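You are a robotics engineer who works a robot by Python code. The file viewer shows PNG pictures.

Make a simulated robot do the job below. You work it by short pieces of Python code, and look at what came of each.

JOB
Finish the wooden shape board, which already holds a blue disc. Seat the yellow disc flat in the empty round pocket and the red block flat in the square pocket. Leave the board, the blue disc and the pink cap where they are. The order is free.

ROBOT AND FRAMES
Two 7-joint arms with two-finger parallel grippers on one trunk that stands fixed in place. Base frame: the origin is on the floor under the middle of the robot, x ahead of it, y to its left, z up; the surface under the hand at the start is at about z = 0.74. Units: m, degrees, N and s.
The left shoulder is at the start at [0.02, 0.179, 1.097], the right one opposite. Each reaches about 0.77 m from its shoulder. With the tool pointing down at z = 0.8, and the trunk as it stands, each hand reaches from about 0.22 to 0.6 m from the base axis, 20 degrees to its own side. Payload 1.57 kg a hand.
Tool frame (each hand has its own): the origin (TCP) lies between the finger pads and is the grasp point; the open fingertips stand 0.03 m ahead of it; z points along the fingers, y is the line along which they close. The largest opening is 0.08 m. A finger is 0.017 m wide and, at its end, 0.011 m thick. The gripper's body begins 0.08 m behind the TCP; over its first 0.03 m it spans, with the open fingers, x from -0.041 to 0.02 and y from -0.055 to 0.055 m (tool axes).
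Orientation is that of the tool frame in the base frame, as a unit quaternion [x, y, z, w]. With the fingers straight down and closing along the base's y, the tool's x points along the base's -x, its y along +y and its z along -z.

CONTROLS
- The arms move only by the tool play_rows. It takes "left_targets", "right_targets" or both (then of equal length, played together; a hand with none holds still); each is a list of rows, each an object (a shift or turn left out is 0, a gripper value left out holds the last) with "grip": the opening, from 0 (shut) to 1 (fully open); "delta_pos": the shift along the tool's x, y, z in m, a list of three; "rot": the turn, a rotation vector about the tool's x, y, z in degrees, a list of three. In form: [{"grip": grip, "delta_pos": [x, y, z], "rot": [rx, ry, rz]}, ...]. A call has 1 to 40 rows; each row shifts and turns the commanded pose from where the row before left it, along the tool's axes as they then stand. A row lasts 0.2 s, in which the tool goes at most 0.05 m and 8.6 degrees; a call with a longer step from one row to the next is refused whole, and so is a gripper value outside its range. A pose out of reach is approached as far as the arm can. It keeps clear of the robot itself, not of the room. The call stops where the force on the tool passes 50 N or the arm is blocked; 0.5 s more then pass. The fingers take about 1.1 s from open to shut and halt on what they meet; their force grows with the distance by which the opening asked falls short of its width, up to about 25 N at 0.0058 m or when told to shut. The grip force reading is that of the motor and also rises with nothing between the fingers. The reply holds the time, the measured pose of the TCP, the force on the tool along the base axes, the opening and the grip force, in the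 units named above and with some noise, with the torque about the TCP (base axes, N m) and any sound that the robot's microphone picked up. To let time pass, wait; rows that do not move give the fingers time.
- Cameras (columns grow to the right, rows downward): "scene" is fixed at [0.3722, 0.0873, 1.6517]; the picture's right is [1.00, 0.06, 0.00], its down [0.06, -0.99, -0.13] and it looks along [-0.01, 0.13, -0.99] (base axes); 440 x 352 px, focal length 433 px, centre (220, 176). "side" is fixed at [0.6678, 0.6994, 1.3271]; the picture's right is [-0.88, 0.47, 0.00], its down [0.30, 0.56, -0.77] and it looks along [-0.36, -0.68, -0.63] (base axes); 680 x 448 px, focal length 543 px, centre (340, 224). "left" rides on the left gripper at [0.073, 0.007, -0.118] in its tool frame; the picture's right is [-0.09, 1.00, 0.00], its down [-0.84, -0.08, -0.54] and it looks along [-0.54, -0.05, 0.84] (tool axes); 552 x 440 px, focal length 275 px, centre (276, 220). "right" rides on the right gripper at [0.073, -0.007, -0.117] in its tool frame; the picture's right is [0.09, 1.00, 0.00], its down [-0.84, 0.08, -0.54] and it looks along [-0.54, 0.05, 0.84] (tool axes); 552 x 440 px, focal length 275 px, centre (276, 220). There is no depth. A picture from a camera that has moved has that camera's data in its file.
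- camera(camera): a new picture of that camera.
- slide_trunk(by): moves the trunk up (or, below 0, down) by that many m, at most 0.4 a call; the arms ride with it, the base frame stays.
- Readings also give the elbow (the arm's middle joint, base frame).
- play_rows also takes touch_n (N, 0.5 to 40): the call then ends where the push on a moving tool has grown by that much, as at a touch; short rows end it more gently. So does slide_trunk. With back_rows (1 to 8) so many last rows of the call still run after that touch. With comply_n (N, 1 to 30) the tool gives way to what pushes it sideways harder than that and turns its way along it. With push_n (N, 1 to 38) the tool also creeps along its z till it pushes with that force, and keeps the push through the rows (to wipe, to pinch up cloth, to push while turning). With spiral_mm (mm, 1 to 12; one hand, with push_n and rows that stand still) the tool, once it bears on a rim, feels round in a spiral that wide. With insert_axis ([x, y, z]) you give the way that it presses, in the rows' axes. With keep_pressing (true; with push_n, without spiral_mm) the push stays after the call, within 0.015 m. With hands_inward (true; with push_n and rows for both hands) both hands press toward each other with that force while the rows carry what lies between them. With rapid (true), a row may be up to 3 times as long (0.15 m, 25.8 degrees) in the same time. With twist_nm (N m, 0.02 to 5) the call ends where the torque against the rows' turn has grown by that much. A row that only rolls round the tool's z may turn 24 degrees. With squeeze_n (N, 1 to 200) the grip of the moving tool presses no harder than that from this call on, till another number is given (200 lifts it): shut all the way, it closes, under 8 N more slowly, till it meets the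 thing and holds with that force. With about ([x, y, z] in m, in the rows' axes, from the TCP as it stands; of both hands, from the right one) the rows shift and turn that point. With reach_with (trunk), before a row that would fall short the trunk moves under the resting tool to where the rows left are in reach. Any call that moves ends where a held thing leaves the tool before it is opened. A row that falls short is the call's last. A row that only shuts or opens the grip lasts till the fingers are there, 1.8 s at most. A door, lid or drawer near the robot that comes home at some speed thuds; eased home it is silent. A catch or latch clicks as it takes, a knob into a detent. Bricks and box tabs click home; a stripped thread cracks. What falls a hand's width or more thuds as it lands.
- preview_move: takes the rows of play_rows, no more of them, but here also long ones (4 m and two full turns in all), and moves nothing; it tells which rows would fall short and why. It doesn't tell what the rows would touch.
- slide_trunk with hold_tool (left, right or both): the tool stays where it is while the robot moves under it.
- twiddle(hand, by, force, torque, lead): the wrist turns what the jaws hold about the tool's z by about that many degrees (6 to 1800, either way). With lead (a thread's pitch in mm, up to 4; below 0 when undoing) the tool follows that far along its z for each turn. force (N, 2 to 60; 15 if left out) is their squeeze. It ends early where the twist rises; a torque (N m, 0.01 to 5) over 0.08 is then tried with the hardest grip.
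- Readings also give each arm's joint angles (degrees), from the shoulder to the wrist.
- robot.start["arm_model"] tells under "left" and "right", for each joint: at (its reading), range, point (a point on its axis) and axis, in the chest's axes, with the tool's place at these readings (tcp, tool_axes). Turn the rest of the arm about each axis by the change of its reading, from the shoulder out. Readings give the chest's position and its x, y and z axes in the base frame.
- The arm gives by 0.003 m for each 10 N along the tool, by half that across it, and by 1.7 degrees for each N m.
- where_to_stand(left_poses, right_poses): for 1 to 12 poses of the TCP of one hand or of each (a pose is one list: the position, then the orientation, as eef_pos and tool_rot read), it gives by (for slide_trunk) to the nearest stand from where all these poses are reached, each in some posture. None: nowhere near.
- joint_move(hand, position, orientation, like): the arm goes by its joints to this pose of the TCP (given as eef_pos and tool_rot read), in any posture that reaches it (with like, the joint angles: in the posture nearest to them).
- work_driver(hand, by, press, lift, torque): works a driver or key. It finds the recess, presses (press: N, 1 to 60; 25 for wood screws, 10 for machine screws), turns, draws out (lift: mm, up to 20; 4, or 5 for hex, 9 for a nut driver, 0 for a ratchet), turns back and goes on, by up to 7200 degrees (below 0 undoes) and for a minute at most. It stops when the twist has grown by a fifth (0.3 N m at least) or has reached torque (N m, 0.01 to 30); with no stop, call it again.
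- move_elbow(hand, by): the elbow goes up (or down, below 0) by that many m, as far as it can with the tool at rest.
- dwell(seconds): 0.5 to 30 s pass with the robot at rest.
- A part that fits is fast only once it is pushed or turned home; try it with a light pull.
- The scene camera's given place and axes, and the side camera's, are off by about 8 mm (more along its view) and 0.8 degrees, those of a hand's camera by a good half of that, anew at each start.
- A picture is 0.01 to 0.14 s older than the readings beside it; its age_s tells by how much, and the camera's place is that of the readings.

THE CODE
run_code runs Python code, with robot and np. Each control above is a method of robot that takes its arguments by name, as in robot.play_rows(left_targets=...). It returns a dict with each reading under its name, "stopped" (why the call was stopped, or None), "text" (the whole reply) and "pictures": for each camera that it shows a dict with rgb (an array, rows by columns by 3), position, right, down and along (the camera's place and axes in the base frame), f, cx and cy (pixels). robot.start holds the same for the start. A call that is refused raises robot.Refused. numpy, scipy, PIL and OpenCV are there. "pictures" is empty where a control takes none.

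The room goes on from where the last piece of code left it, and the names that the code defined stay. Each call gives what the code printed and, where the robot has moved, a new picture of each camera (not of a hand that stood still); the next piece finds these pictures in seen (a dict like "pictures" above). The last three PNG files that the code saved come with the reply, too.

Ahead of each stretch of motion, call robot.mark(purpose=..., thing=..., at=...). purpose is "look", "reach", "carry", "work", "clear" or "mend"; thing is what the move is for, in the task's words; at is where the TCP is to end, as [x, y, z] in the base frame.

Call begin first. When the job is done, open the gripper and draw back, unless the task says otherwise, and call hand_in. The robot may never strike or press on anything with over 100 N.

Request:
begin()

```text
The code runs in /workdir/runs/start0.
time: 0.0
left_eef_pos: [0.3246, 0.3425, 0.991]
left_tool_rot: [0.001, 1.0, 0.0, 0.001]
left_force: [-0.1, 0.5, 0.0]
left_torque: [0.03, 0.0, -0.01]
left_grip_width: 0.0799
left_gripper_force: 0.0
left_joint angles: [69.4, 76.2, -44.7, 111.9, 95.1, -115.2, 34.9]
left_elbow: [0.1135, 0.459, 1.0821]
right_eef_pos: [0.3989, 0.0177, 1.0497]
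right_tool_rot: [0.0, 1.0, 0.0, 0.0]
right_force: [-0.4, -0.9, 0.2]
right_torque: [-0.01, 0.01, 0.03]
right_grip_width: 0.08
right_gripper_force: 0.1
right_joint angles: [99.1, 11.5, -69.8, 82.6, -83.4, 112.9, -106.0]
right_elbow: [0.3053, -0.2092, 1.1516]
trunk travel left (down, up): [-0.15, 0.42]
chest position: [-0.0, 0.0003, 1.0974]
chest axes: [[1.0, 0.0, 0.0], [0.0, 1.0, 0.0], [0.0, 0.0, 1.0]]
at 0 s; pictures: scene, right, left, side
```

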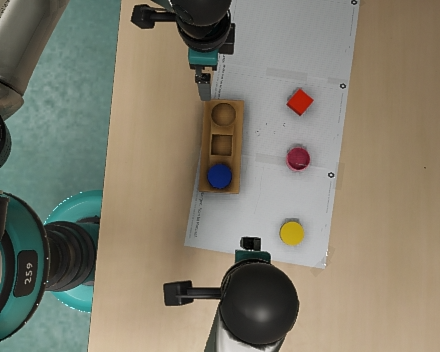

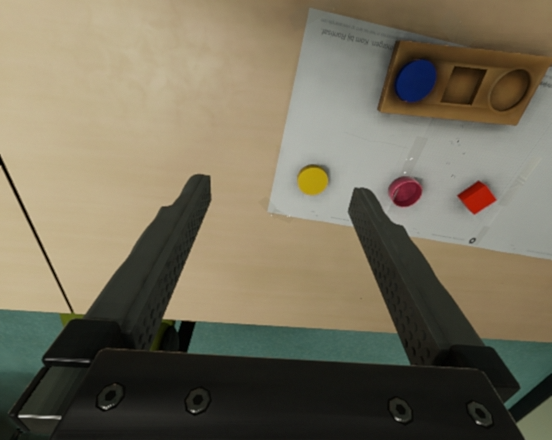

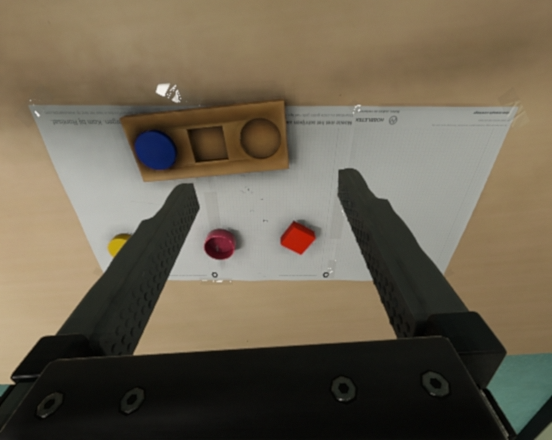

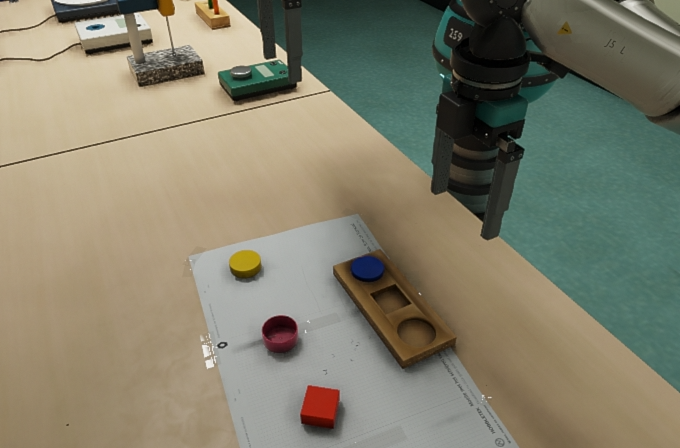

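```python
from PIL import Image
import cv2, json
S=robot.start
print(S.keys())
P=S['pictures']
for k,p in P.items():
    print(k,{a:(b if a!='rgb' else b.shape) for a,b in p.items()})
print(S['arm_model'])
def crop(p,box,s,name):
    im=Image.fromarray(p['rgb']).crop(box)
    im=im.resize((im.width*s,im.height*s),Image.BICUBIC); im.save(name)
crop(P['scene'],(180,70,340,260),6,'a.png')
crop(P['side'],(210,230,480,448),4,'b.png')
crop(P['left'],(90,80,340,280),4,'c.png')
```

```text
dict_keys(['stopped', 'text', 'time', 'left_eef_pos', 'left_tool_rot', 'left_force', 'left_torque', 'left_grip_width', 'left_gripper_force', 'left_joint angles', 'left_elbow', 'right_eef_pos', 'right_tool_rot', 'right_force', 'right_torque', 'right_grip_width', 'right_gripper_force', 'right_joint angles', 'right_elbow', 'trunk travel left (down, up)', 'chest position', 'chest axes', 'pictures', 'arm_model'])
scene {'position': array([0.3722, 0.0873, 1.6517]), 'right': array([0.9981, 0.062 , 0.    ]), 'down': array([ 0.0615, -0.9902, -0.1255]), 'along': array([-0.0078,  0.1253, -0.9921]), 'f': 432.9, 'cx': 220.0, 'cy': 176.0, 'age_s': 0.097, 'rgb': (352, 440, 3)}
right {'position': array([0.3267, 0.0106, 1.1673]), 'right': array([-0.0925,  0.9957,  0.0013]), 'down': array([0.8375, 0.0771, 0.5409]), 'along': array([ 0.5385,  0.0512, -0.8411]), 'f': 275.3, 'cx': 276.0, 'cy': 220.0, 'age_s': 0.02, 'rgb': (440, 552, 3)}
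left {'position': array([0.2503, 0.3481, 1.109 ]), 'right': array([ 9.150e-02,  9.958e-01, -4.000e-04]), 'down': array([ 0.8361, -0.0766,  0.5432]), 'along': array([ 0.5408, -0.0501, -0.8397]), 'f': 275.3, 'cx': 276.0, 'cy': 220.0, 'age_s': 0.041, 'rgb': (440, 552, 3)}
side {'position': array([0.6678, 0.6994, 1.3271]), 'right': array([-0.8835,  0.4685,  0.    ]), 'down': array([ 0.2971,  0.5602, -0.7733]), 'along': array([-0.3623, -0.6831, -0.6341]), 'f': 542.9, 'cx': 340.0, 'cy': 224.0, 'age_s': 0.11, 'rgb': (448, 680, 3)}
{'left': {'at': [69.36, 76.24, -44.69, 111.92, 95.11, -115.17, 34.9], 'range': [[-66.0, 170.0], [-23.0, 147.0], [-147.0, 147.0], [2.0, 144.0], [-164.0, 164.0], [-115.0, 115.0], [-172.0, 172.0]], 'point': [[0.02, 0.1132, 0.0], [0.02, 0.1792, 0.0], [0.0394, 0.2641, -0.0073], [0.11, 0.4573, -0.0124], [0.1891, 0.4365, 0.0265], [0.3248, 0.3419, 0.1042], [0.3248, 0.3419, 0.0492]], 'axis': [[0.0, -1.0, 0.0], [0.3524, 0.0, 0.9358], [-0.2226, -0.9713, 0.0838], [0.3984, -0.1691, -0.9015], [-0.7424, 0.5177, -0.4252], [-0.572, -0.8203, -0.0001], [0.0, -0.0001, 1.0]], 'slides': [False, False, False, False, False, False, False], 'tcp': [0.3248, 0.3419, -0.1058], 'tool_axes': [[-1.0, -0.0002, 0.0], [-0.0002, 1.0, 0.0001], [0.0, 0.0001, -1.0]]}, 'right': {'at': [99.14, 11.54, -69.75, 82.55, -83.39, 112.86, -106.05], 'range': [[-66.0, 170.0], [-23.0, 147.0], [-147.0, 147.0], [2.0, 144.0], [-164.0, 164.0], [-115.0, 115.0], [-172.0, 172.0]], 'point': [[0.02, -0.1132, 0.0], [0.02, -0.1792, 0.0], [0.1045, -0.1967, 0.0136], [0.3054, -0.2115, 0.0558], [0.354, -0.1443, 0.0922], [0.4005, 0.0176, 0.1633], [0.4005, 0.0176, 0.1083]], 'axis': [[0.0, -1.0, 0.0], [0.1588, 0.0, -0.9873], [0.9673, -0.2001, 0.1556], [-0.2173, -0.3391, 0.9153], [0.2547, 0.8855, 0.3885], [-0.961, 0.2764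, 0.0], [0.0, 0.0, -1.0]], 'slides': [False, False, False, False, False, False, False], 'tcp': [0.4005, 0.0176, -0.0467], 'tool_axes': [[-1.0, 0.0, 0.0], [0.0, 1.0, 0.0], [0.0, 0.0, -1.0]]}}
at 0 s; pictures: a.png, b.png, c.png
```

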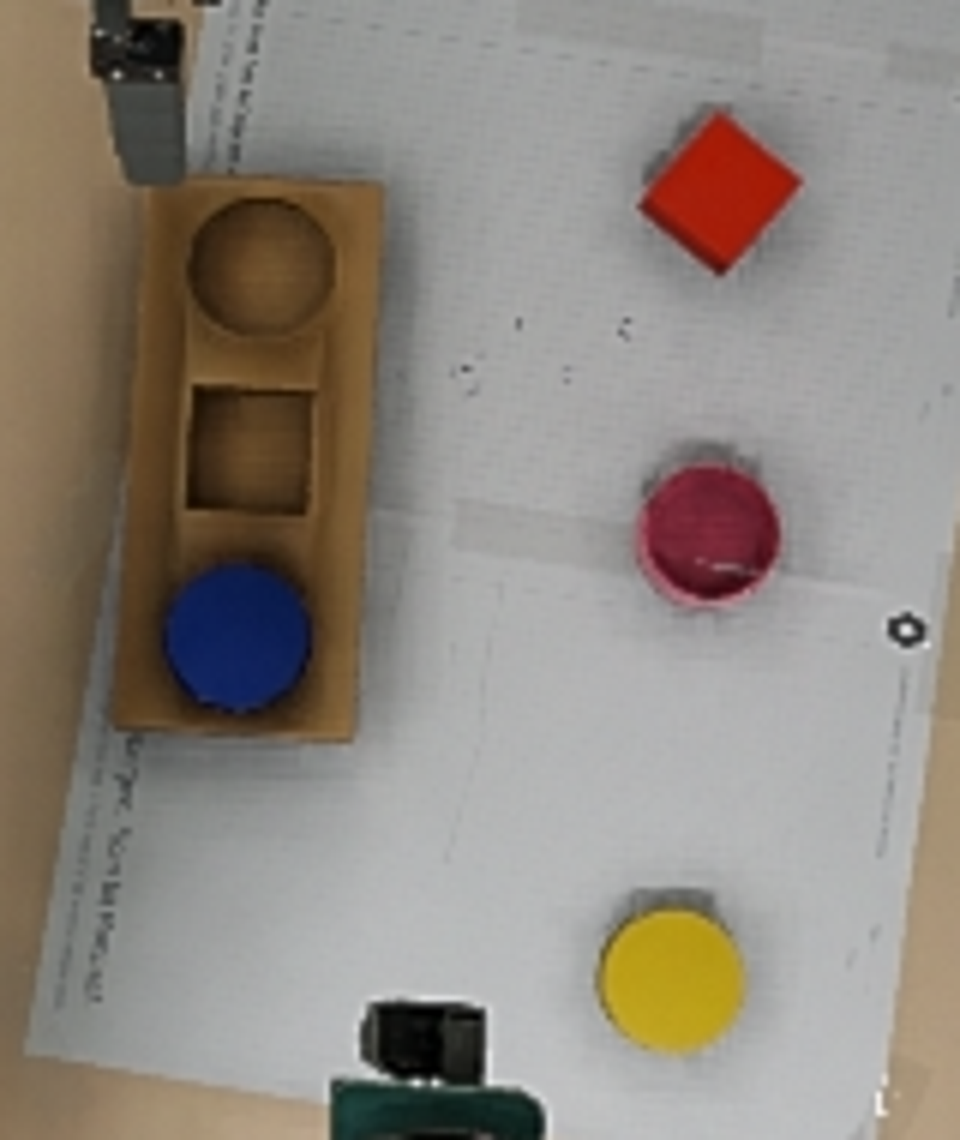

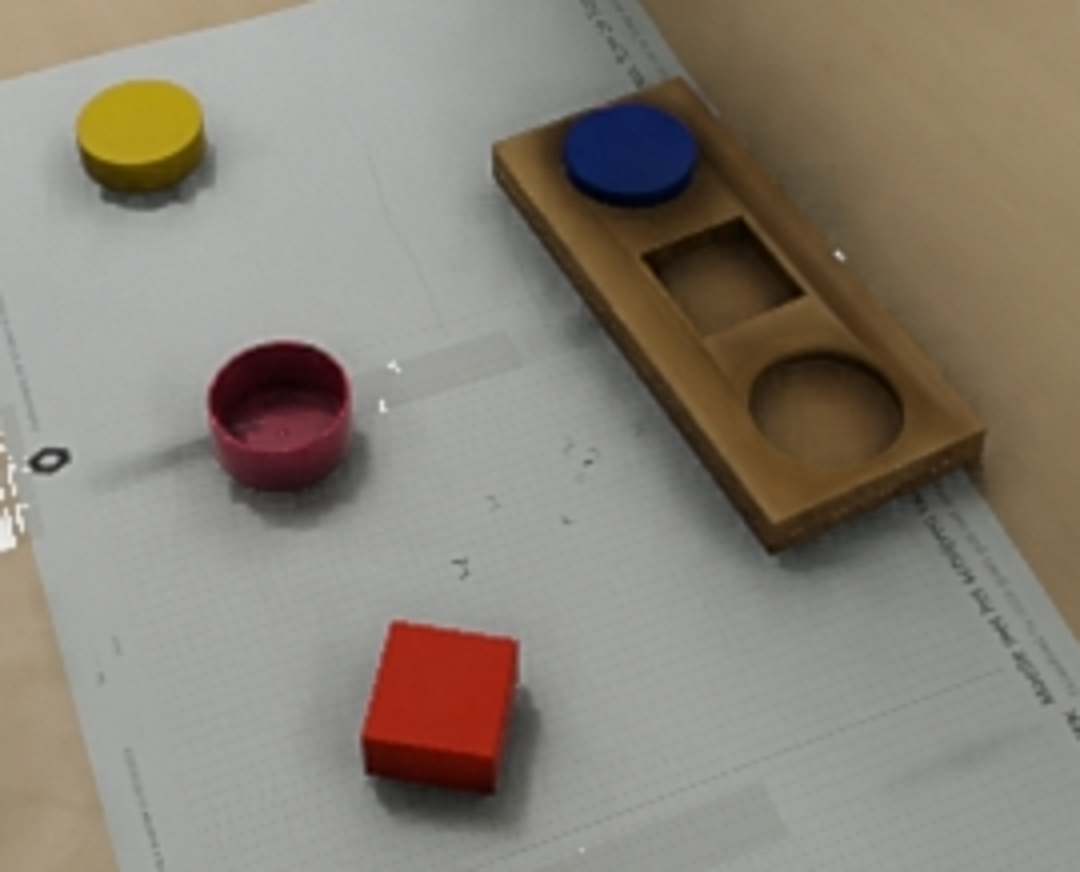

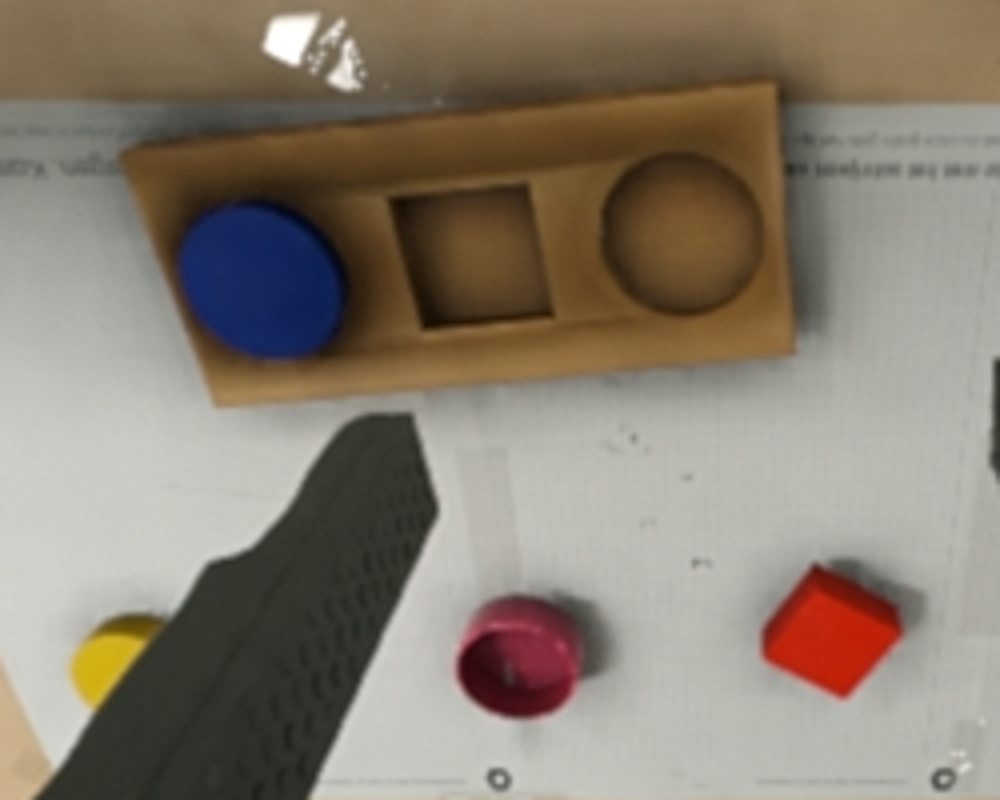

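```python
def snap(cam,n=6):
    ps=[robot.camera(camera=cam)['pictures'][cam] for _ in range(n)]
    p=dict(ps[-1]); p['f32']=np.mean([q['rgb'].astype(np.float32) for q in ps],0)
    p['rgb']=np.clip(p['f32']+.5,0,255).astype(np.uint8)
    for k in ['position','right','down','along']:
        p[k]=np.mean([q[k] for q in ps],0)
    return p
V0={c:snap(c) for c in ['scene','side','left','right']}
def ray(p,u,v):
    d=p['along']+p['right']*(u-p['cx'])/p['f']+p['down']*(v-p['cy'])/p['f']
    return d/np.linalg.norm(d)
def onz(p,u,v,z):
    d=ray(p,u,v); return p['position']+d*(z-p['position'][2])/d[2]
def proj(p,X):
    d=np.asarray(X)-p['position']
    z=d@p['along']
    return np.stack([p['cx']+p['f']*(d@p['right'])/z,p['cy']+p['f']*(d@p['down'])/z],-1)
from PIL import ImageDraw
def crop(p,box,s,name,pts=None,gain=1.0,gamma=1.0):
    a=p['rgb'].astype(np.float32)/255
    a=np.clip((a*gain)**gamma,0,1)
    im=Image.fromarray((a*255).astype(np.uint8)).crop(box)
    im=im.resize((im.width*s,im.height*s),Image.BICUBIC)
    if pts is not None:
        d=ImageDraw.Draw(im)
        for (u,v) in pts:
            x=(u-box[0])*s;y=(v-box[1])*s
            d.ellipse((x-1.2,y-1.2,x+1.2,y+1.2),fill=(0,255,0))
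    im.save(name)
crop(V0['right'],(360,20,552,140),6,'a.png',gain=1.4)
crop(V0['right'],(280,140,510,230),5,'b.png',gain=1.2)
crop(V0['left'],(110,90,300,190),6,'c.png',gain=1.4)
for c in V0: print(c,V0[c]['position'],V0[c]['along'])
```

```text
scene [0.3722 0.0873 1.6517] [-0.0078  0.1253 -0.9921]
side [0.6678 0.6994 1.3271] [-0.3623 -0.6831 -0.6341]
left [0.2503 0.3481 1.109 ] [ 0.5408 -0.0501 -0.8397]
right [0.3267 0.0106 1.1673] [ 0.5385  0.0512 -0.8411]
at 0 s; pictures: a.png, b.png, c.png
```

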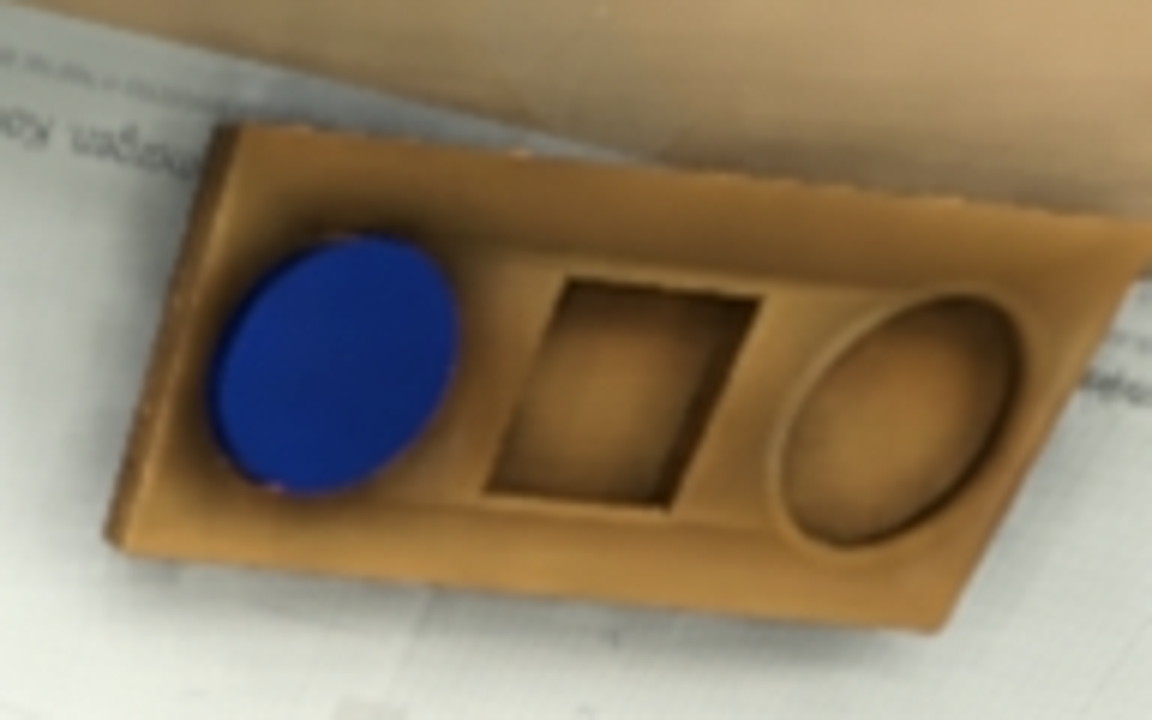

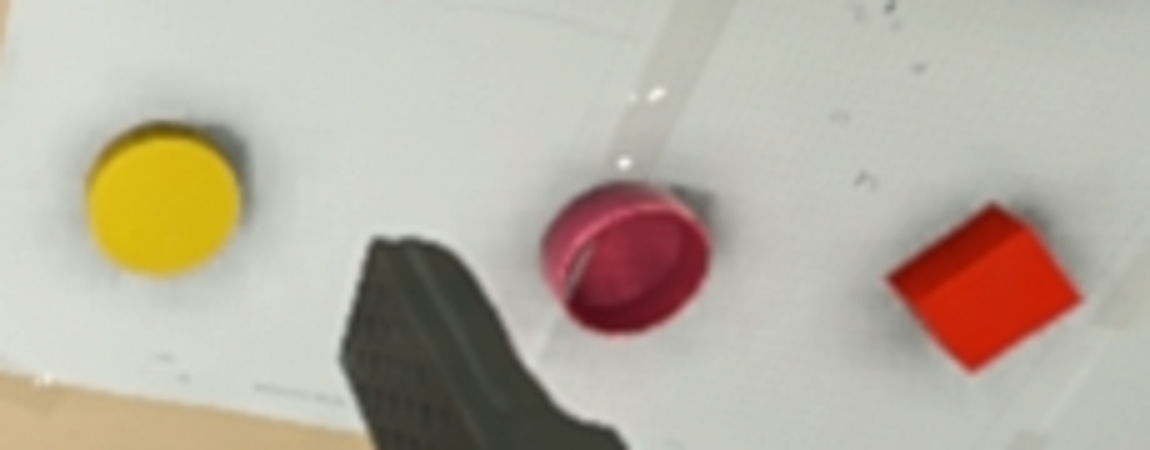

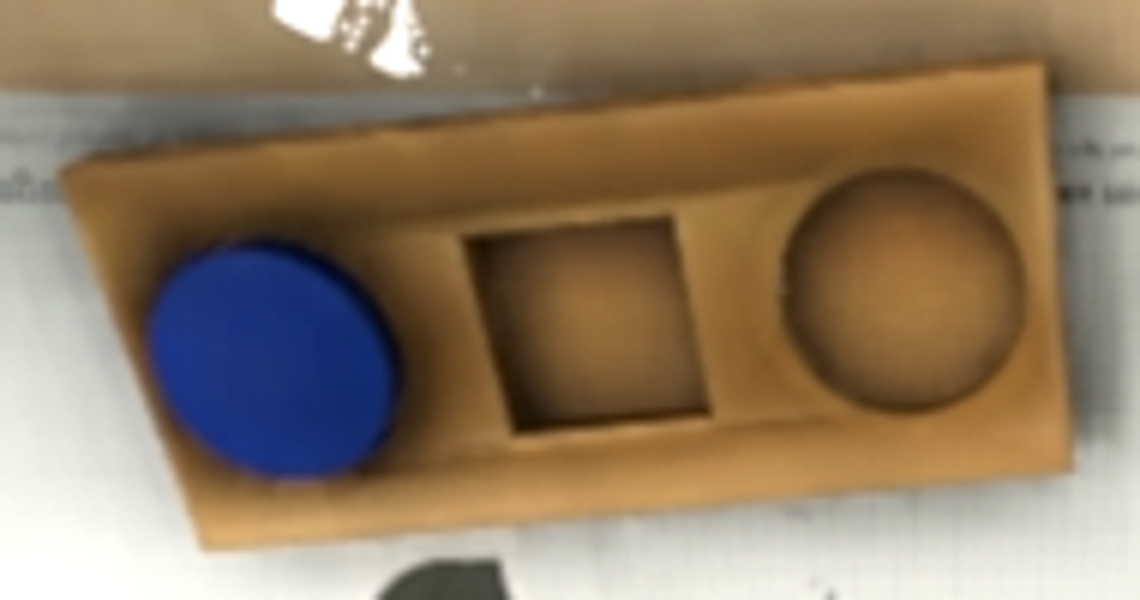

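```python
crop(V0['side'],(290,375,350,440),14,'a.png',gain=1.2)
crop(V0['left'],(270,210,330,265),14,'b.png',gain=1.2)
crop(V0['side'],(325,240,470,375),8,'c.png',gain=1.5)
```

```text
at 0 s; pictures: a.png, b.png, c.png
```

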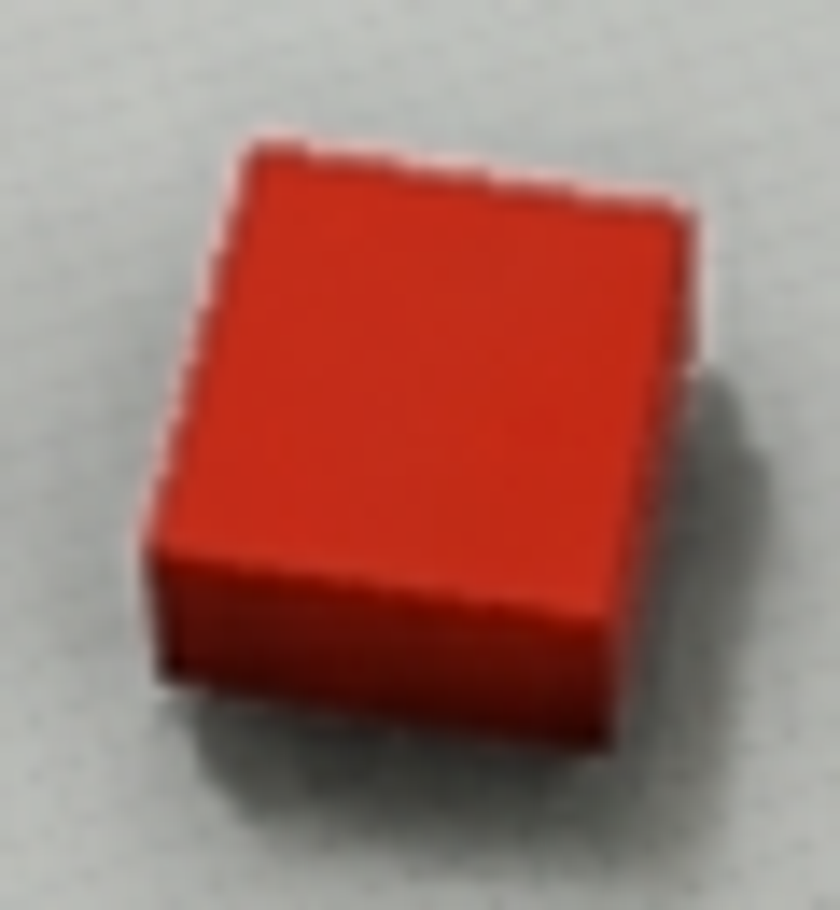

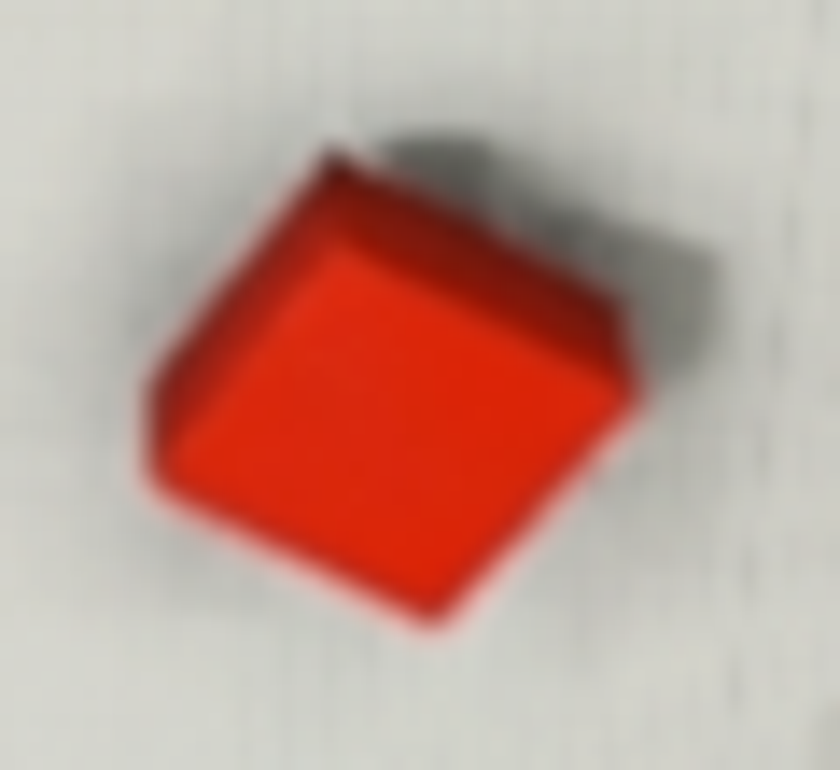

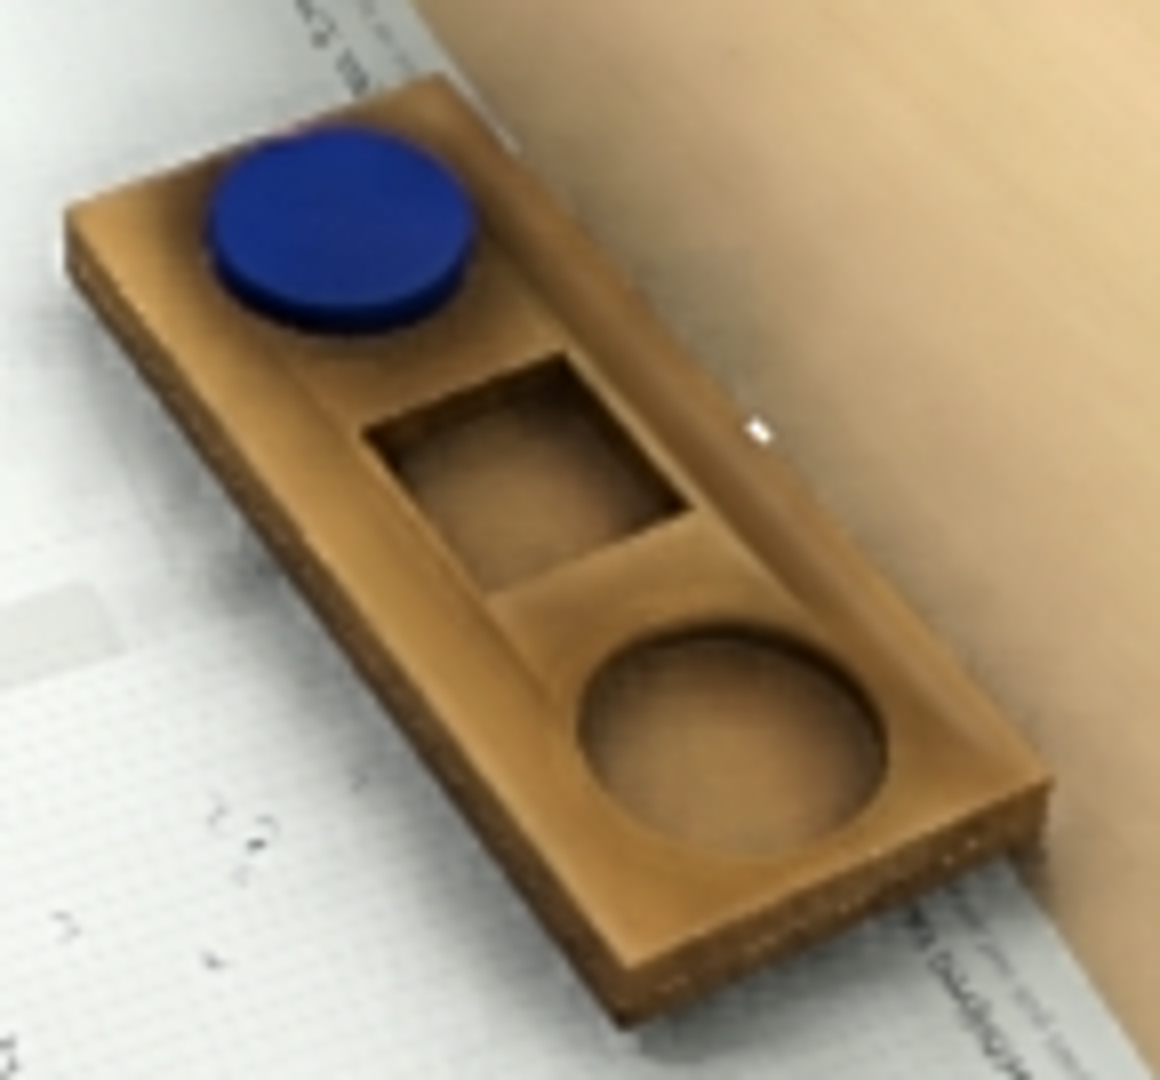

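```python
from scipy.optimize import least_squares
from scipy.spatial.transform import Rotation as Rot
def cp(o,s,d): return {k:(o[0]+v[0]/s,o[1]+v[1]/s) for k,v in d.items()}
obs={'scene':cp((180,70),6,dict(A=(112,729),B=(354,741),C=(385,184),a=(186,510),b=(309,515),c=(315,390),d=(192,386),N=(720,111),E=(803,182),W=(641,200),Sb=(722,277),Y=(672,981),U=(238,637),O=(262,268),ring=(906,630))),
 'side':{**cp((325,240),8,dict(A=(437,73),B=(66,212),C=(628,968),D=(1053,777),Cb=(622,1032),Bb=(68,268),a=(566,349),b=(358,433),c=(489,597),d=(696,510),O=(733,738),U=(341,218))),
         **cp((290,375),14,dict(S=(248,140),W=(697,205),N=(610,617),E=(145,549),Nb=(612,757),Eb=(160,682))),**cp((210,230),4,dict(Y=(140,122),ring=(50,460)))},
 'left':{**cp((110,90),6,dict(A=(62,174),B=(203,550),C=(1073,469),D=(1046,63),a=(460,238),b=(514,435),c=(712,414),d=(674,215),O=(904,290),U=(268,364))),
         **cp((270,210),14,dict(W=(335,238),N=(645,398),E=(436,636),S=(148,478),Wb=(330,142),Nb=(625,298),Sb=(142,392))),**cp((90,80),4,dict(ring=(498,779)))},
 'right':{**cp((360,20),6,dict(A=(243,125),B=(122,553),C=(940,631),a=(568,279),b=(483,494),c=(670,511),d=(765,296),O=(900,421),U=(338,365))),
         **cp((280,140),5,dict(Sb=(886,277),Wb=(995,202),W=(1022,226),N=(1083,298),E=(972,373),Y=(164,207)))}}
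names='zt bx by ba bw bl bh sq sy oy uy uh rx ry ra rs rh yx yy yh gx gy'.split()
x0=dict(zt=.74,bx=.37,by=.27,ba=0,bw=.083,bl=.19,bh=.016,sq=.042,sy=0,oy=.063,uy=-.063,uh=.007,rx=.52,ry=.37,ra=0,rs=.04,rh=.02,yx=.53,yy=.09,yh=.018,gx=.6,gy=.22)
def model(q):
    c,s=np.cos(q['ba']),np.sin(q['ba']); zt=q['zt']; zb=zt+q['bh']
    B=lambda x,y,z:np.array([q['bx']+c*x-s*y,q['by']+s*x+c*y,z])
    M={}
    for k,(i,j) in dict(A=(-1,-1),B=(1,-1),C=(1,1),D=(-1,1)).items():
        M[k]=B(i*q['bw']/2,j*q['bl']/2,zb);M[k+'b']=B(i*q['bw']/2,j*q['bl']/2,zt)
        M[k.lower()]=B(i*q['sq']/2,q['sy']+j*q['sq']/2,zb)
    M['O']=B(0,q['oy'],zb);M['U']=B(0,q['uy'],zb+q['uh']);M['Q']=B(0,q['sy'],zb)
    for i,k in enumerate('ENWS'):
        a=q['ra']+i*np.pi/2;r=q['rs']/2**.5
        M[k]=np.array([q['rx']+r*np.cos(a),q['ry']+r*np.sin(a),zt+q['rh']]);M[k+'b']=M[k]-[0,0,q['rh']]
    M['Y']=np.array([q['yx'],q['yy'],zt+q['yh']]);M['ring']=np.array([q['gx'],q['gy'],zt])
    return M
def corr(p,e):
    # e: shift and turn in the camera's own axes
    R=np.stack([p['right'],p['down'],p['along']],1)
    R2=R@Rot.from_rotvec(e[3:]).as_matrix()
    return dict(p,position=p['position']+R@e[:3],right=R2[:,0],down=R2[:,1],along=R2[:,2])
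cams=['scene','side','left','right']
sig={'scene':[.005,.005,.008]+[np.radians(.5)]*3,'side':[.005,.005,.008]+[np.radians(.5)]*3,'left':[.0025]*3+[np.radians(.3)]*3,'right':[.0025]*3+[np.radians(.3)]*3}
def res(x):
    q=dict(zip(names,x));M=model(q);r=[]
    for i,c in enumerate(cams):
        e=x[len(names)+6*i:len(names)+6*i+6];p=corr(V0[c],e)
        for k,uv in obs[c].items(): r+=list((proj(p,M[k])-uv)/.4)
        r+=list(e/sig[c])
    r.append((q['zt']-.74)/.005)
    return np.array(r)
f=least_squares(res,np.r_[[x0[k] for k in names],np.zeros(24)],loss='soft_l1',x_scale=.01)
q0=dict(zip(names,f.x));sd=np.sqrt(np.diag(np.linalg.inv(f.jac.T@f.jac)))
for k,s in zip(names,sd): print(k,round(q0[k],4),round(s,4))
E0={c:f.x[len(names)+6*i:len(names)+6*i+6] for i,c in enumerate(cams)}
M0=model(q0)
for c in cams:
    print(c,np.round(E0[c][:3],4),np.round(np.degrees(E0[c][3:]),2))
    print({k:tuple(np.round(proj(corr(V0[c],E0[c]),M0[k])-uv,1).tolist()) for k,uv in obs[c].items()})
print(M0['O'],M0['Q'],M0['Y'],np.degrees([q0['ba'],q0['ra']]))
```

```text
zt 0.7473 0.0047
bx 0.352 0.0025
by 0.2585 0.0033
ba 0.0027 0.0039
bw 0.083 0.0009
bl 0.1975 0.0019
bh 0.0164 0.0007
sq 0.0434 0.0005
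sy 0.0003 0.0003
oy 0.0661 0.0008
uy -0.0664 0.0008
uh 0.0063 0.0007
rx 0.5133 0.0033
ry 0.3627 0.0038
ra 0.1365 0.0075
rs 0.0393 0.0004
rh 0.0192 0.0006
yx 0.5076 0.0032
yy 0.0839 0.0033
yh 0.0141 0.0011
gx 0.5872 0.0037
gy 0.2123 0.0034
scene [-0.0055  0.0008 -0.0069] [-0.28 -0.47 -0.  ]
{'A': (0.2, -0.6), 'B': (-0.2, -0.2), 'C': (-0.2, 0.1), 'a': (-0.3, -0.3), 'b': (-0.1, 0.1), 'c': (0.1, 0.6), 'd': (0.0, 0.1), 'N': (-0.5, 0.1), 'E': (0.1, -0.0), 'W': (0.9, -1.1), 'Sb': (0.1, 0.2), 'Y': (0.0, 0.2), 'U': (0.1, 0.1), 'O': (-0.1, -0.0), 'ring': (0.2, -0.1)}
side [ 0.0061 -0.0075  0.0002] [ 0.3  -0.45 -0.21]
{'A': (0.4, -0.1), 'B': (-0.2, -0.6), 'C': (0.3, 0.1), 'D': (0.1, -0.1), 'Cb': (0.2, -0.1), 'Bb': (-0.4, 0.2), 'a': (-0.2, 0.8), 'b': (0.1, 0.3), 'c': (-0.5, 0.2), 'd': (0.0, 0.2), 'O': (0.1, -1.0), 'U': (-0.2, -0.1), 'S': (-0.1, 0.3), 'W': (-0.2, 0.4), 'N': (0.2, 0.3), 'E': (0.0, -0.1), 'Nb': (0.3, -0.7), 'Eb': (-0.3, -0.5), 'Y': (0.1, 0.0), 'ring': (0.0, -0.3)}
left [0.0048 0.001  0.0038] [0.24 0.03 0.2 ]
{'A': (-1.3, -0.8), 'B': (-0.1, 0.0), 'C': (0.2, 0.1), 'D': (-0.4, 0.5), 'a': (0.3, -1.0), 'b': (0.3, -0.0), 'c': (0.2, 0.4), 'd': (-0.3, -0.7), 'O': (-0.1, 1.0), 'U': (0.4, 0.5), 'W': (0.5, 0.1), 'N': (-0.3, -0.1), 'E': (0.1, -0.3), 'S': (-0.2, 0.8), 'Wb': (0.2, 0.1), 'Nb': (-0.3, -0.2), 'Sb': (0.1, -0.4), 'ring': (0.1, -0.1)}
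right [-0.002  -0.0008  0.0008] [-0.03 -0.17 -0.08]
{'A': (0.1, 0.1), 'B': (0.3, -0.2), 'C': (0.0, -0.0), 'a': (-0.1, -0.7), 'b': (0.0, -0.2), 'c': (-0.4, -0.0), 'd': (-0.3, -0.1), 'O': (0.7, 0.9), 'U': (-0.2, 0.9), 'Sb': (-0.8, 0.2), 'Wb': (-0.3, -0.4), 'W': (1.8, -0.1), 'N': (0.5, 0.1), 'E': (-0.3, 0.1), 'Y': (0.1, 0.0)}
[0.35185594 0.32457521 0.76373022] [0.35203592 0.25876039 0.76373022] [0.50755636 0.08392886 0.76140146] [0.15668718 7.82120647]
at 0 s; pictures: none, as the robot has not moved
```

```python
def pose(r,h='left'): return np.array(r[h+'_eef_pos'],float),Rot.from_quat(r[h+'_tool_rot'])
def down(yaw): return Rot.from_euler('z',yaw,degrees=True)*Rot.from_quat([0,1,0,0])
def torows(p,R,poses):
    rows=[]
    for (p2,R2,g) in poses:
        row={'delta_pos':R.inv().apply(np.asarray(p2)-p).tolist(),'rot':(R.inv()*R2).as_rotvec(degrees=True).tolist()}
        if g is not None: row['grip']=float(g)
        rows.append(row);p,R=np.asarray(p2,float),R2
    return rows
last=S
p,R=pose(last)
tips=np.array([[x,y,z] for x in(-.0085,.0085) for y in(-.051,-.04,.04,.051) for z in(.03,)]+[[x,y,z] for x in(-.0085,.0085) for y in(-.04,.04) for z in(0,-.03)])
pc=corr(V0['left'],E0['left'])
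crop(V0['left'],(130,150,400,300),4,'a.png',pts=proj(V0['left'],p+R.apply(tips)),gamma=.6)
crop(V0['left'],(130,150,400,300),4,'b.png',pts=proj(pc,p+R.apply(tips)),gamma=.6)
seq=[([.513,.363,.84],down(-37),None),([.513,.363,.785],down(-37),None),([.513,.363,.84],down(-37),None),([.352,.259,.83],down(0),None),([.352,.259,.79],down(0),None),([.352,.259,.84],down(0),None),([.508,.084,.84],down(0),None),([.508,.084,.78],down(0),None),([.508,.084,.84],down(0),None),([.352,.325,.83],down(0),None),([.352,.325,.79],down(0),None)]
print(robot.preview_move(left_targets=torows(p,R,seq))['text'])
```

```text
every row is in reach
at 0 s; pictures: scene, side, a.png, b.png
```

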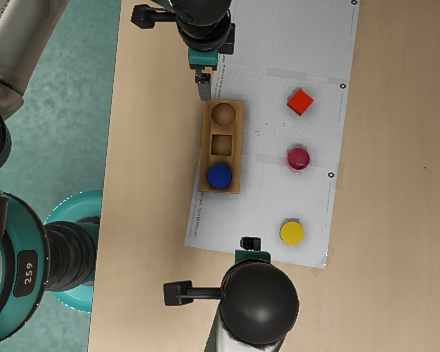

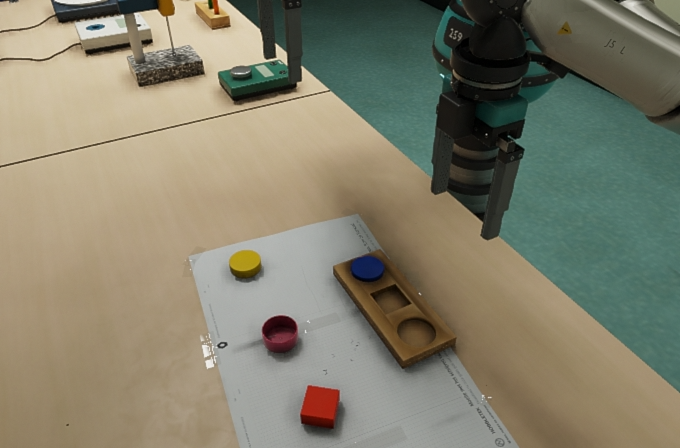

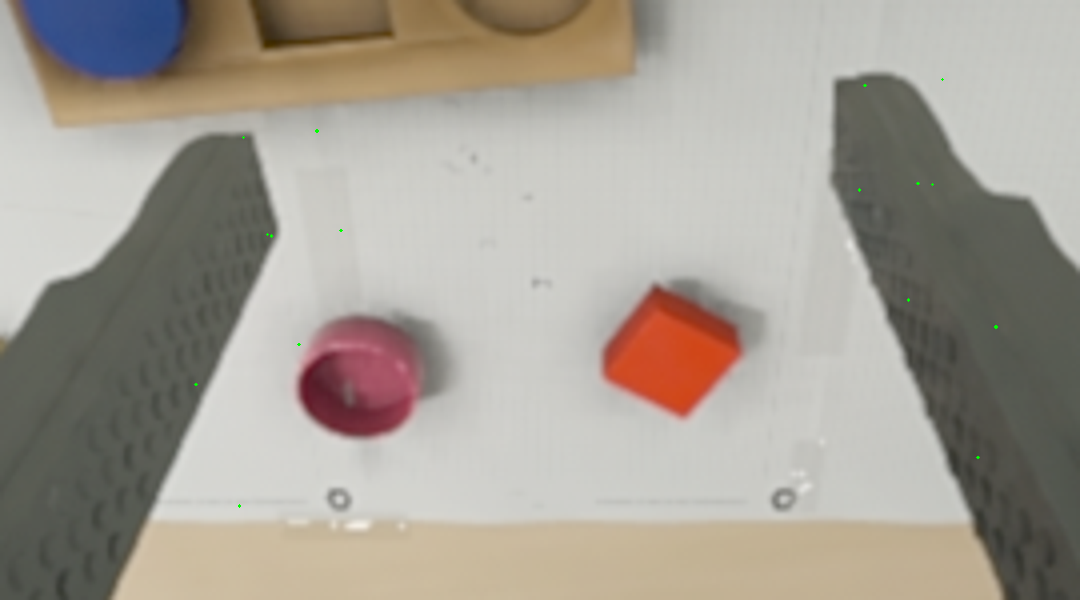

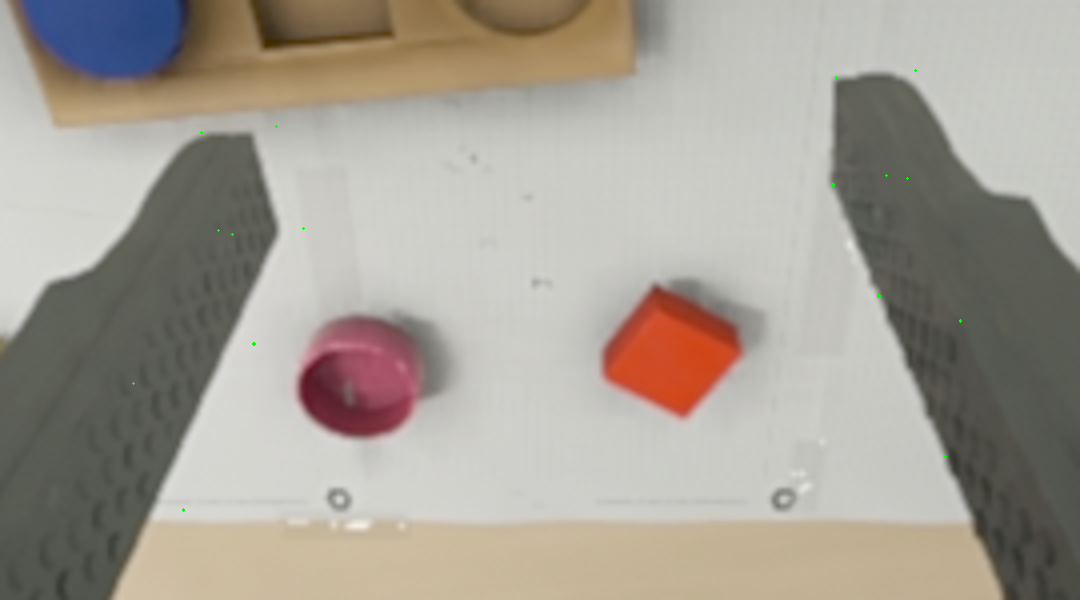

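```python
pr,Rr=pose(S,'right')
crop(V0['right'],(130,150,430,300),4,'a.png',pts=proj(V0['right'],pr+Rr.apply(tips)),gamma=.6)
crop(V0['side'],(410,90,560,260),6,'b.png',pts=proj(corr(V0['side'],E0['side']),p+R.apply(tips)),gamma=.7)
crop(V0['side'],(235,0,335,100),8,'c.png',pts=proj(corr(V0['side'],E0['side']),pr+Rr.apply(tips)),gamma=.7)
```

```text
at 0 s; pictures: a.png, b.png, c.png
```

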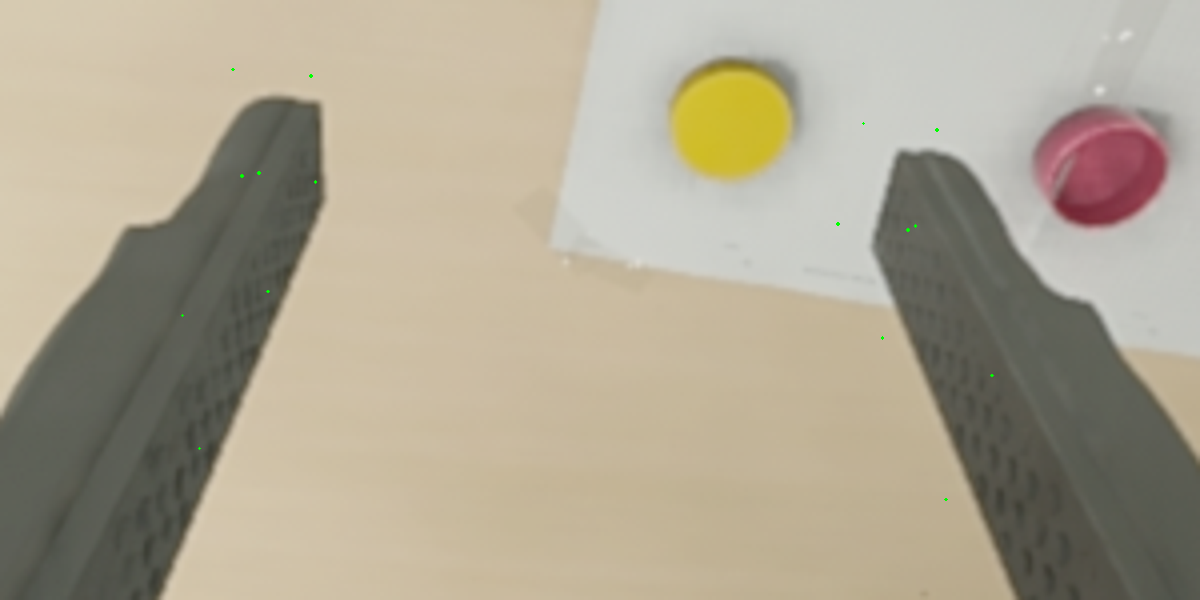

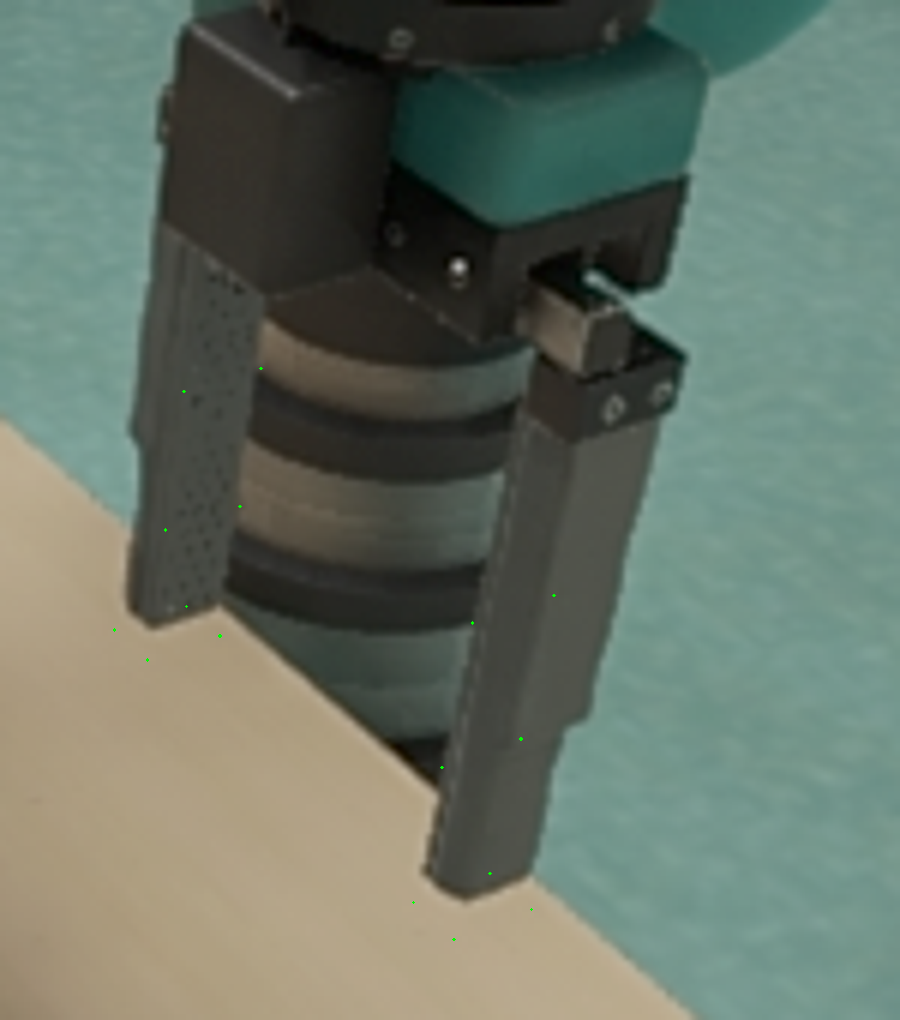

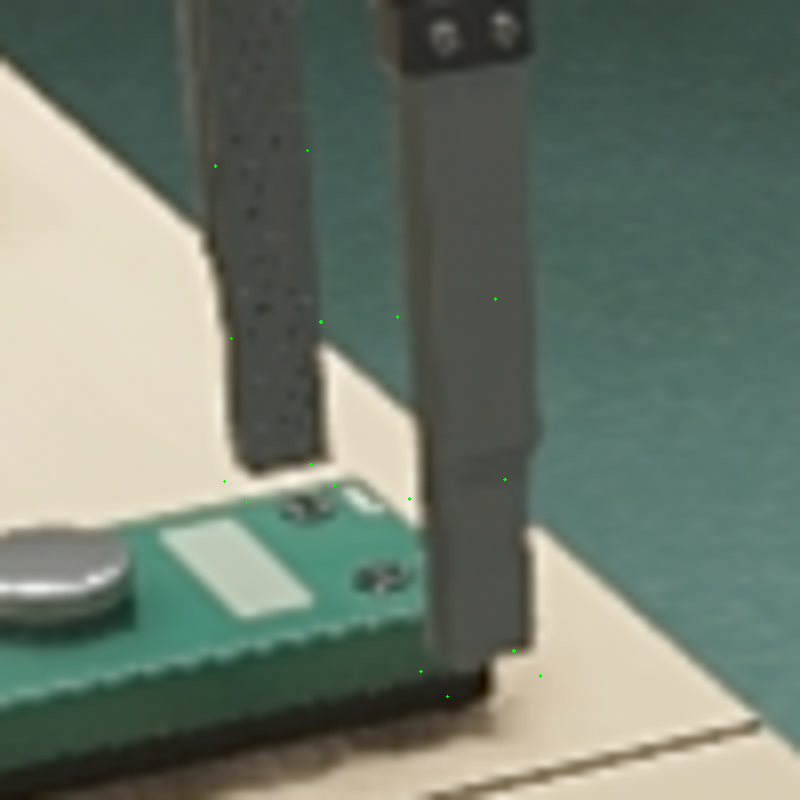

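```python
obs['left'].update(cp((130,150),4,dict(Lmp=(252,133),Lmm=(277,232),Lpp=(835,78),Lpm=(833,180))))
obs['right'].update(cp((130,150),4,dict(Rmp=(320,102),Rmm=(324,203),Rpp=(899,150),Rpm=(873,246))))
obs['side'].update(cp((410,90),6,dict(Lmm=(153,629),Lmp=(222,607),Lpm=(423,872))))
obs['side'].update(cp((235,0),8,dict(Rmm=(253,475),Rmp=(327,459))))
names2=names+['tz','tg','tw'];x0.update(q0);x0.update(tz=.027,tg=.04,tw=.008)
def model2(q):
    M=model(q)
    for h,n in(('left','L'),('right','R')):
        pp,RR=pose(S,h)
        for a,i in(('m',-1),('p',1)):
            for b,j in(('m',-1),('p',1)): M[n+a+b]=pp+RR.apply([j*q['tw'],i*q['tg'],q['tz']])
    return M
sig['left']=sig['right']=[.003,.003,.0045]+[np.radians(.35)]*3
def res(x):
    q=dict(zip(names2,x));M=model2(q);r=[];n=len(names2)
    for i,c in enumerate(cams):
        e=x[n+6*i:n+6*i+6];p=corr(V0[c],e)
        for k,uv in obs[c].items(): r+=list((proj(p,M[k])-uv)/.5)
        r+=list(e/sig[c])
    r+=[(q['zt']-.74)/.007,(q['tz']-.03)/.004,(q['tg']-.04)/.001]
    return np.array(r)
f=least_squares(res,np.r_[[x0[k] for k in names2],np.zeros(24)],loss='soft_l1',x_scale=.01)
q1=dict(zip(names2,f.x));sd=np.sqrt(np.diag(np.linalg.inv(f.jac.T@f.jac)))
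for k,s in zip(names2,sd): print(k,round(q1[k],4),round(s,4))
E1={c:f.x[len(names2)+6*i:len(names2)+6*i+6] for i,c in enumerate(cams)}
M1=model2(q1)
for c in cams:
    print(c,np.round(E1[c][:3],4),np.round(np.degrees(E1[c][3:]),2))
    print({k:tuple(np.round(proj(corr(V0[c],E1[c]),M1[k])-uv,1).tolist()) for k,uv in obs[c].items()})
print(M1['O'],M1['Q'],M1['Y'],np.degrees([q1['ba'],q1['ra']]))
```

```text
zt 0.7424 0.003
bx 0.3535 0.0008
by 0.2595 0.0007
ba -0.0016 0.0026
bw 0.0833 0.0005
bl 0.1986 0.0007
bh 0.0164 0.0007
sq 0.0436 0.0003
sy 0.0003 0.0003
oy 0.0665 0.0006
uy -0.0668 0.0005
uh 0.0063 0.0009
rx 0.5161 0.001
ry 0.3636 0.0009
ra 0.1324 0.008
rs 0.0395 0.0003
rh 0.0193 0.0007
yx 0.509 0.0011
yy 0.0835 0.0009
yh 0.0142 0.0012
gx 0.5895 0.0013
gy 0.2121 0.0011
tz 0.0284 0.0027
tg 0.0407 0.0003
tw 0.0079 0.0001
scene [-0.0044  0.0012 -0.0065] [-0.25 -0.46  0.22]
{'A': (0.2, -0.6), 'B': (-0.2, -0.2), 'C': (-0.2, 0.1), 'a': (-0.3, -0.3), 'b': (-0.1, 0.1), 'c': (0.1, 0.6), 'd': (0.0, 0.1), 'N': (-0.4, 0.1), 'E': (0.1, -0.0), 'W': (0.9, -1.1), 'Sb': (0.1, 0.3), 'Y': (-0.0, 0.2), 'U': (0.0, 0.1), 'O': (-0.1, -0.1), 'ring': (0.2, -0.0)}
side [ 0.0031 -0.004  -0.0019] [ 0.26 -0.29 -0.04]
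{'A': (0.3, -0.1), 'B': (-0.2, -0.5), 'C': (0.3, 0.1), 'D': (0.1, -0.1), 'Cb': (0.2, -0.0), 'Bb': (-0.3, 0.2), 'a': (-0.2, 0.8), 'b': (0.1, 0.4), 'c': (-0.5, 0.2), 'd': (-0.0, 0.2), 'O': (0.1, -0.9), 'U': (-0.2, -0.0), 'S': (-0.1, 0.3), 'W': (-0.2, 0.4), 'N': (0.2, 0.3), 'E': (0.0, -0.1), 'Nb': (0.3, -0.7), 'Eb': (-0.3, -0.5), 'Y': (0.2, 0.1), 'ring': (0.1, -0.3), 'Lmm': (-0.0, 0.0), 'Lmp': (-0.3, -0.0), 'Lpm': (0.3, -0.1), 'Rmm': (-0.5, -0.1), 'Rmp': (0.4, -0.1)}
left [0.0069 0.0017 0.007 ] [ 0.43 -0.12  0.48]
{'A': (-1.2, -0.6), 'B': (-0.1, 0.1), 'C': (0.2, -0.1), 'D': (-0.5, 0.4), 'a': (0.3, -1.0), 'b': (0.3, -0.0), 'c': (0.1, 0.3), 'd': (-0.3, -0.8), 'O': (-0.2, 0.9), 'U': (0.4, 0.5), 'W': (0.5, 0.1), 'N': (-0.2, -0.2), 'E': (0.1, -0.2), 'S': (-0.1, 0.8), 'Wb': (0.2, 0.0), 'Nb': (-0.3, -0.2), 'Sb': (0.1, -0.3), 'ring': (0.2, 0.1), 'Lmp': (-0.2, -0.1), 'Lmm': (0.4, -0.4), 'Lpp': (0.1, 0.2), 'Lpm': (-0.1, 0.5)}
right [-0.0026 -0.0037  0.0037] [-0.2  -0.22  0.17]
{'A': (0.2, 0.0), 'B': (0.3, -0.1), 'C': (0.0, -0.0), 'a': (-0.0, -0.7), 'b': (0.0, -0.2), 'c': (-0.4, 0.0), 'd': (-0.2, -0.1), 'O': (0.9, 0.9), 'U': (-0.2, 0.9), 'Sb': (-0.9, 0.2), 'Wb': (-0.4, -0.4), 'W': (1.7, -0.1), 'N': (0.4, 0.1), 'E': (-0.4, 0.1), 'Y': (0.0, 0.2), 'Rmp': (-0.1, 0.2), 'Rmm': (0.1, 0.0), 'Rpp': (-0.0, -0.1), 'Rpm': (0.0, -0.2)}
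[0.35360296 0.3259896  0.75879211] [0.35349879 0.25973684 0.75879211] [0.5090255  0.08346496 0.75657012] [-0.09008958  7.58541927]
at 0 s; pictures: none, as the robot has not moved
```

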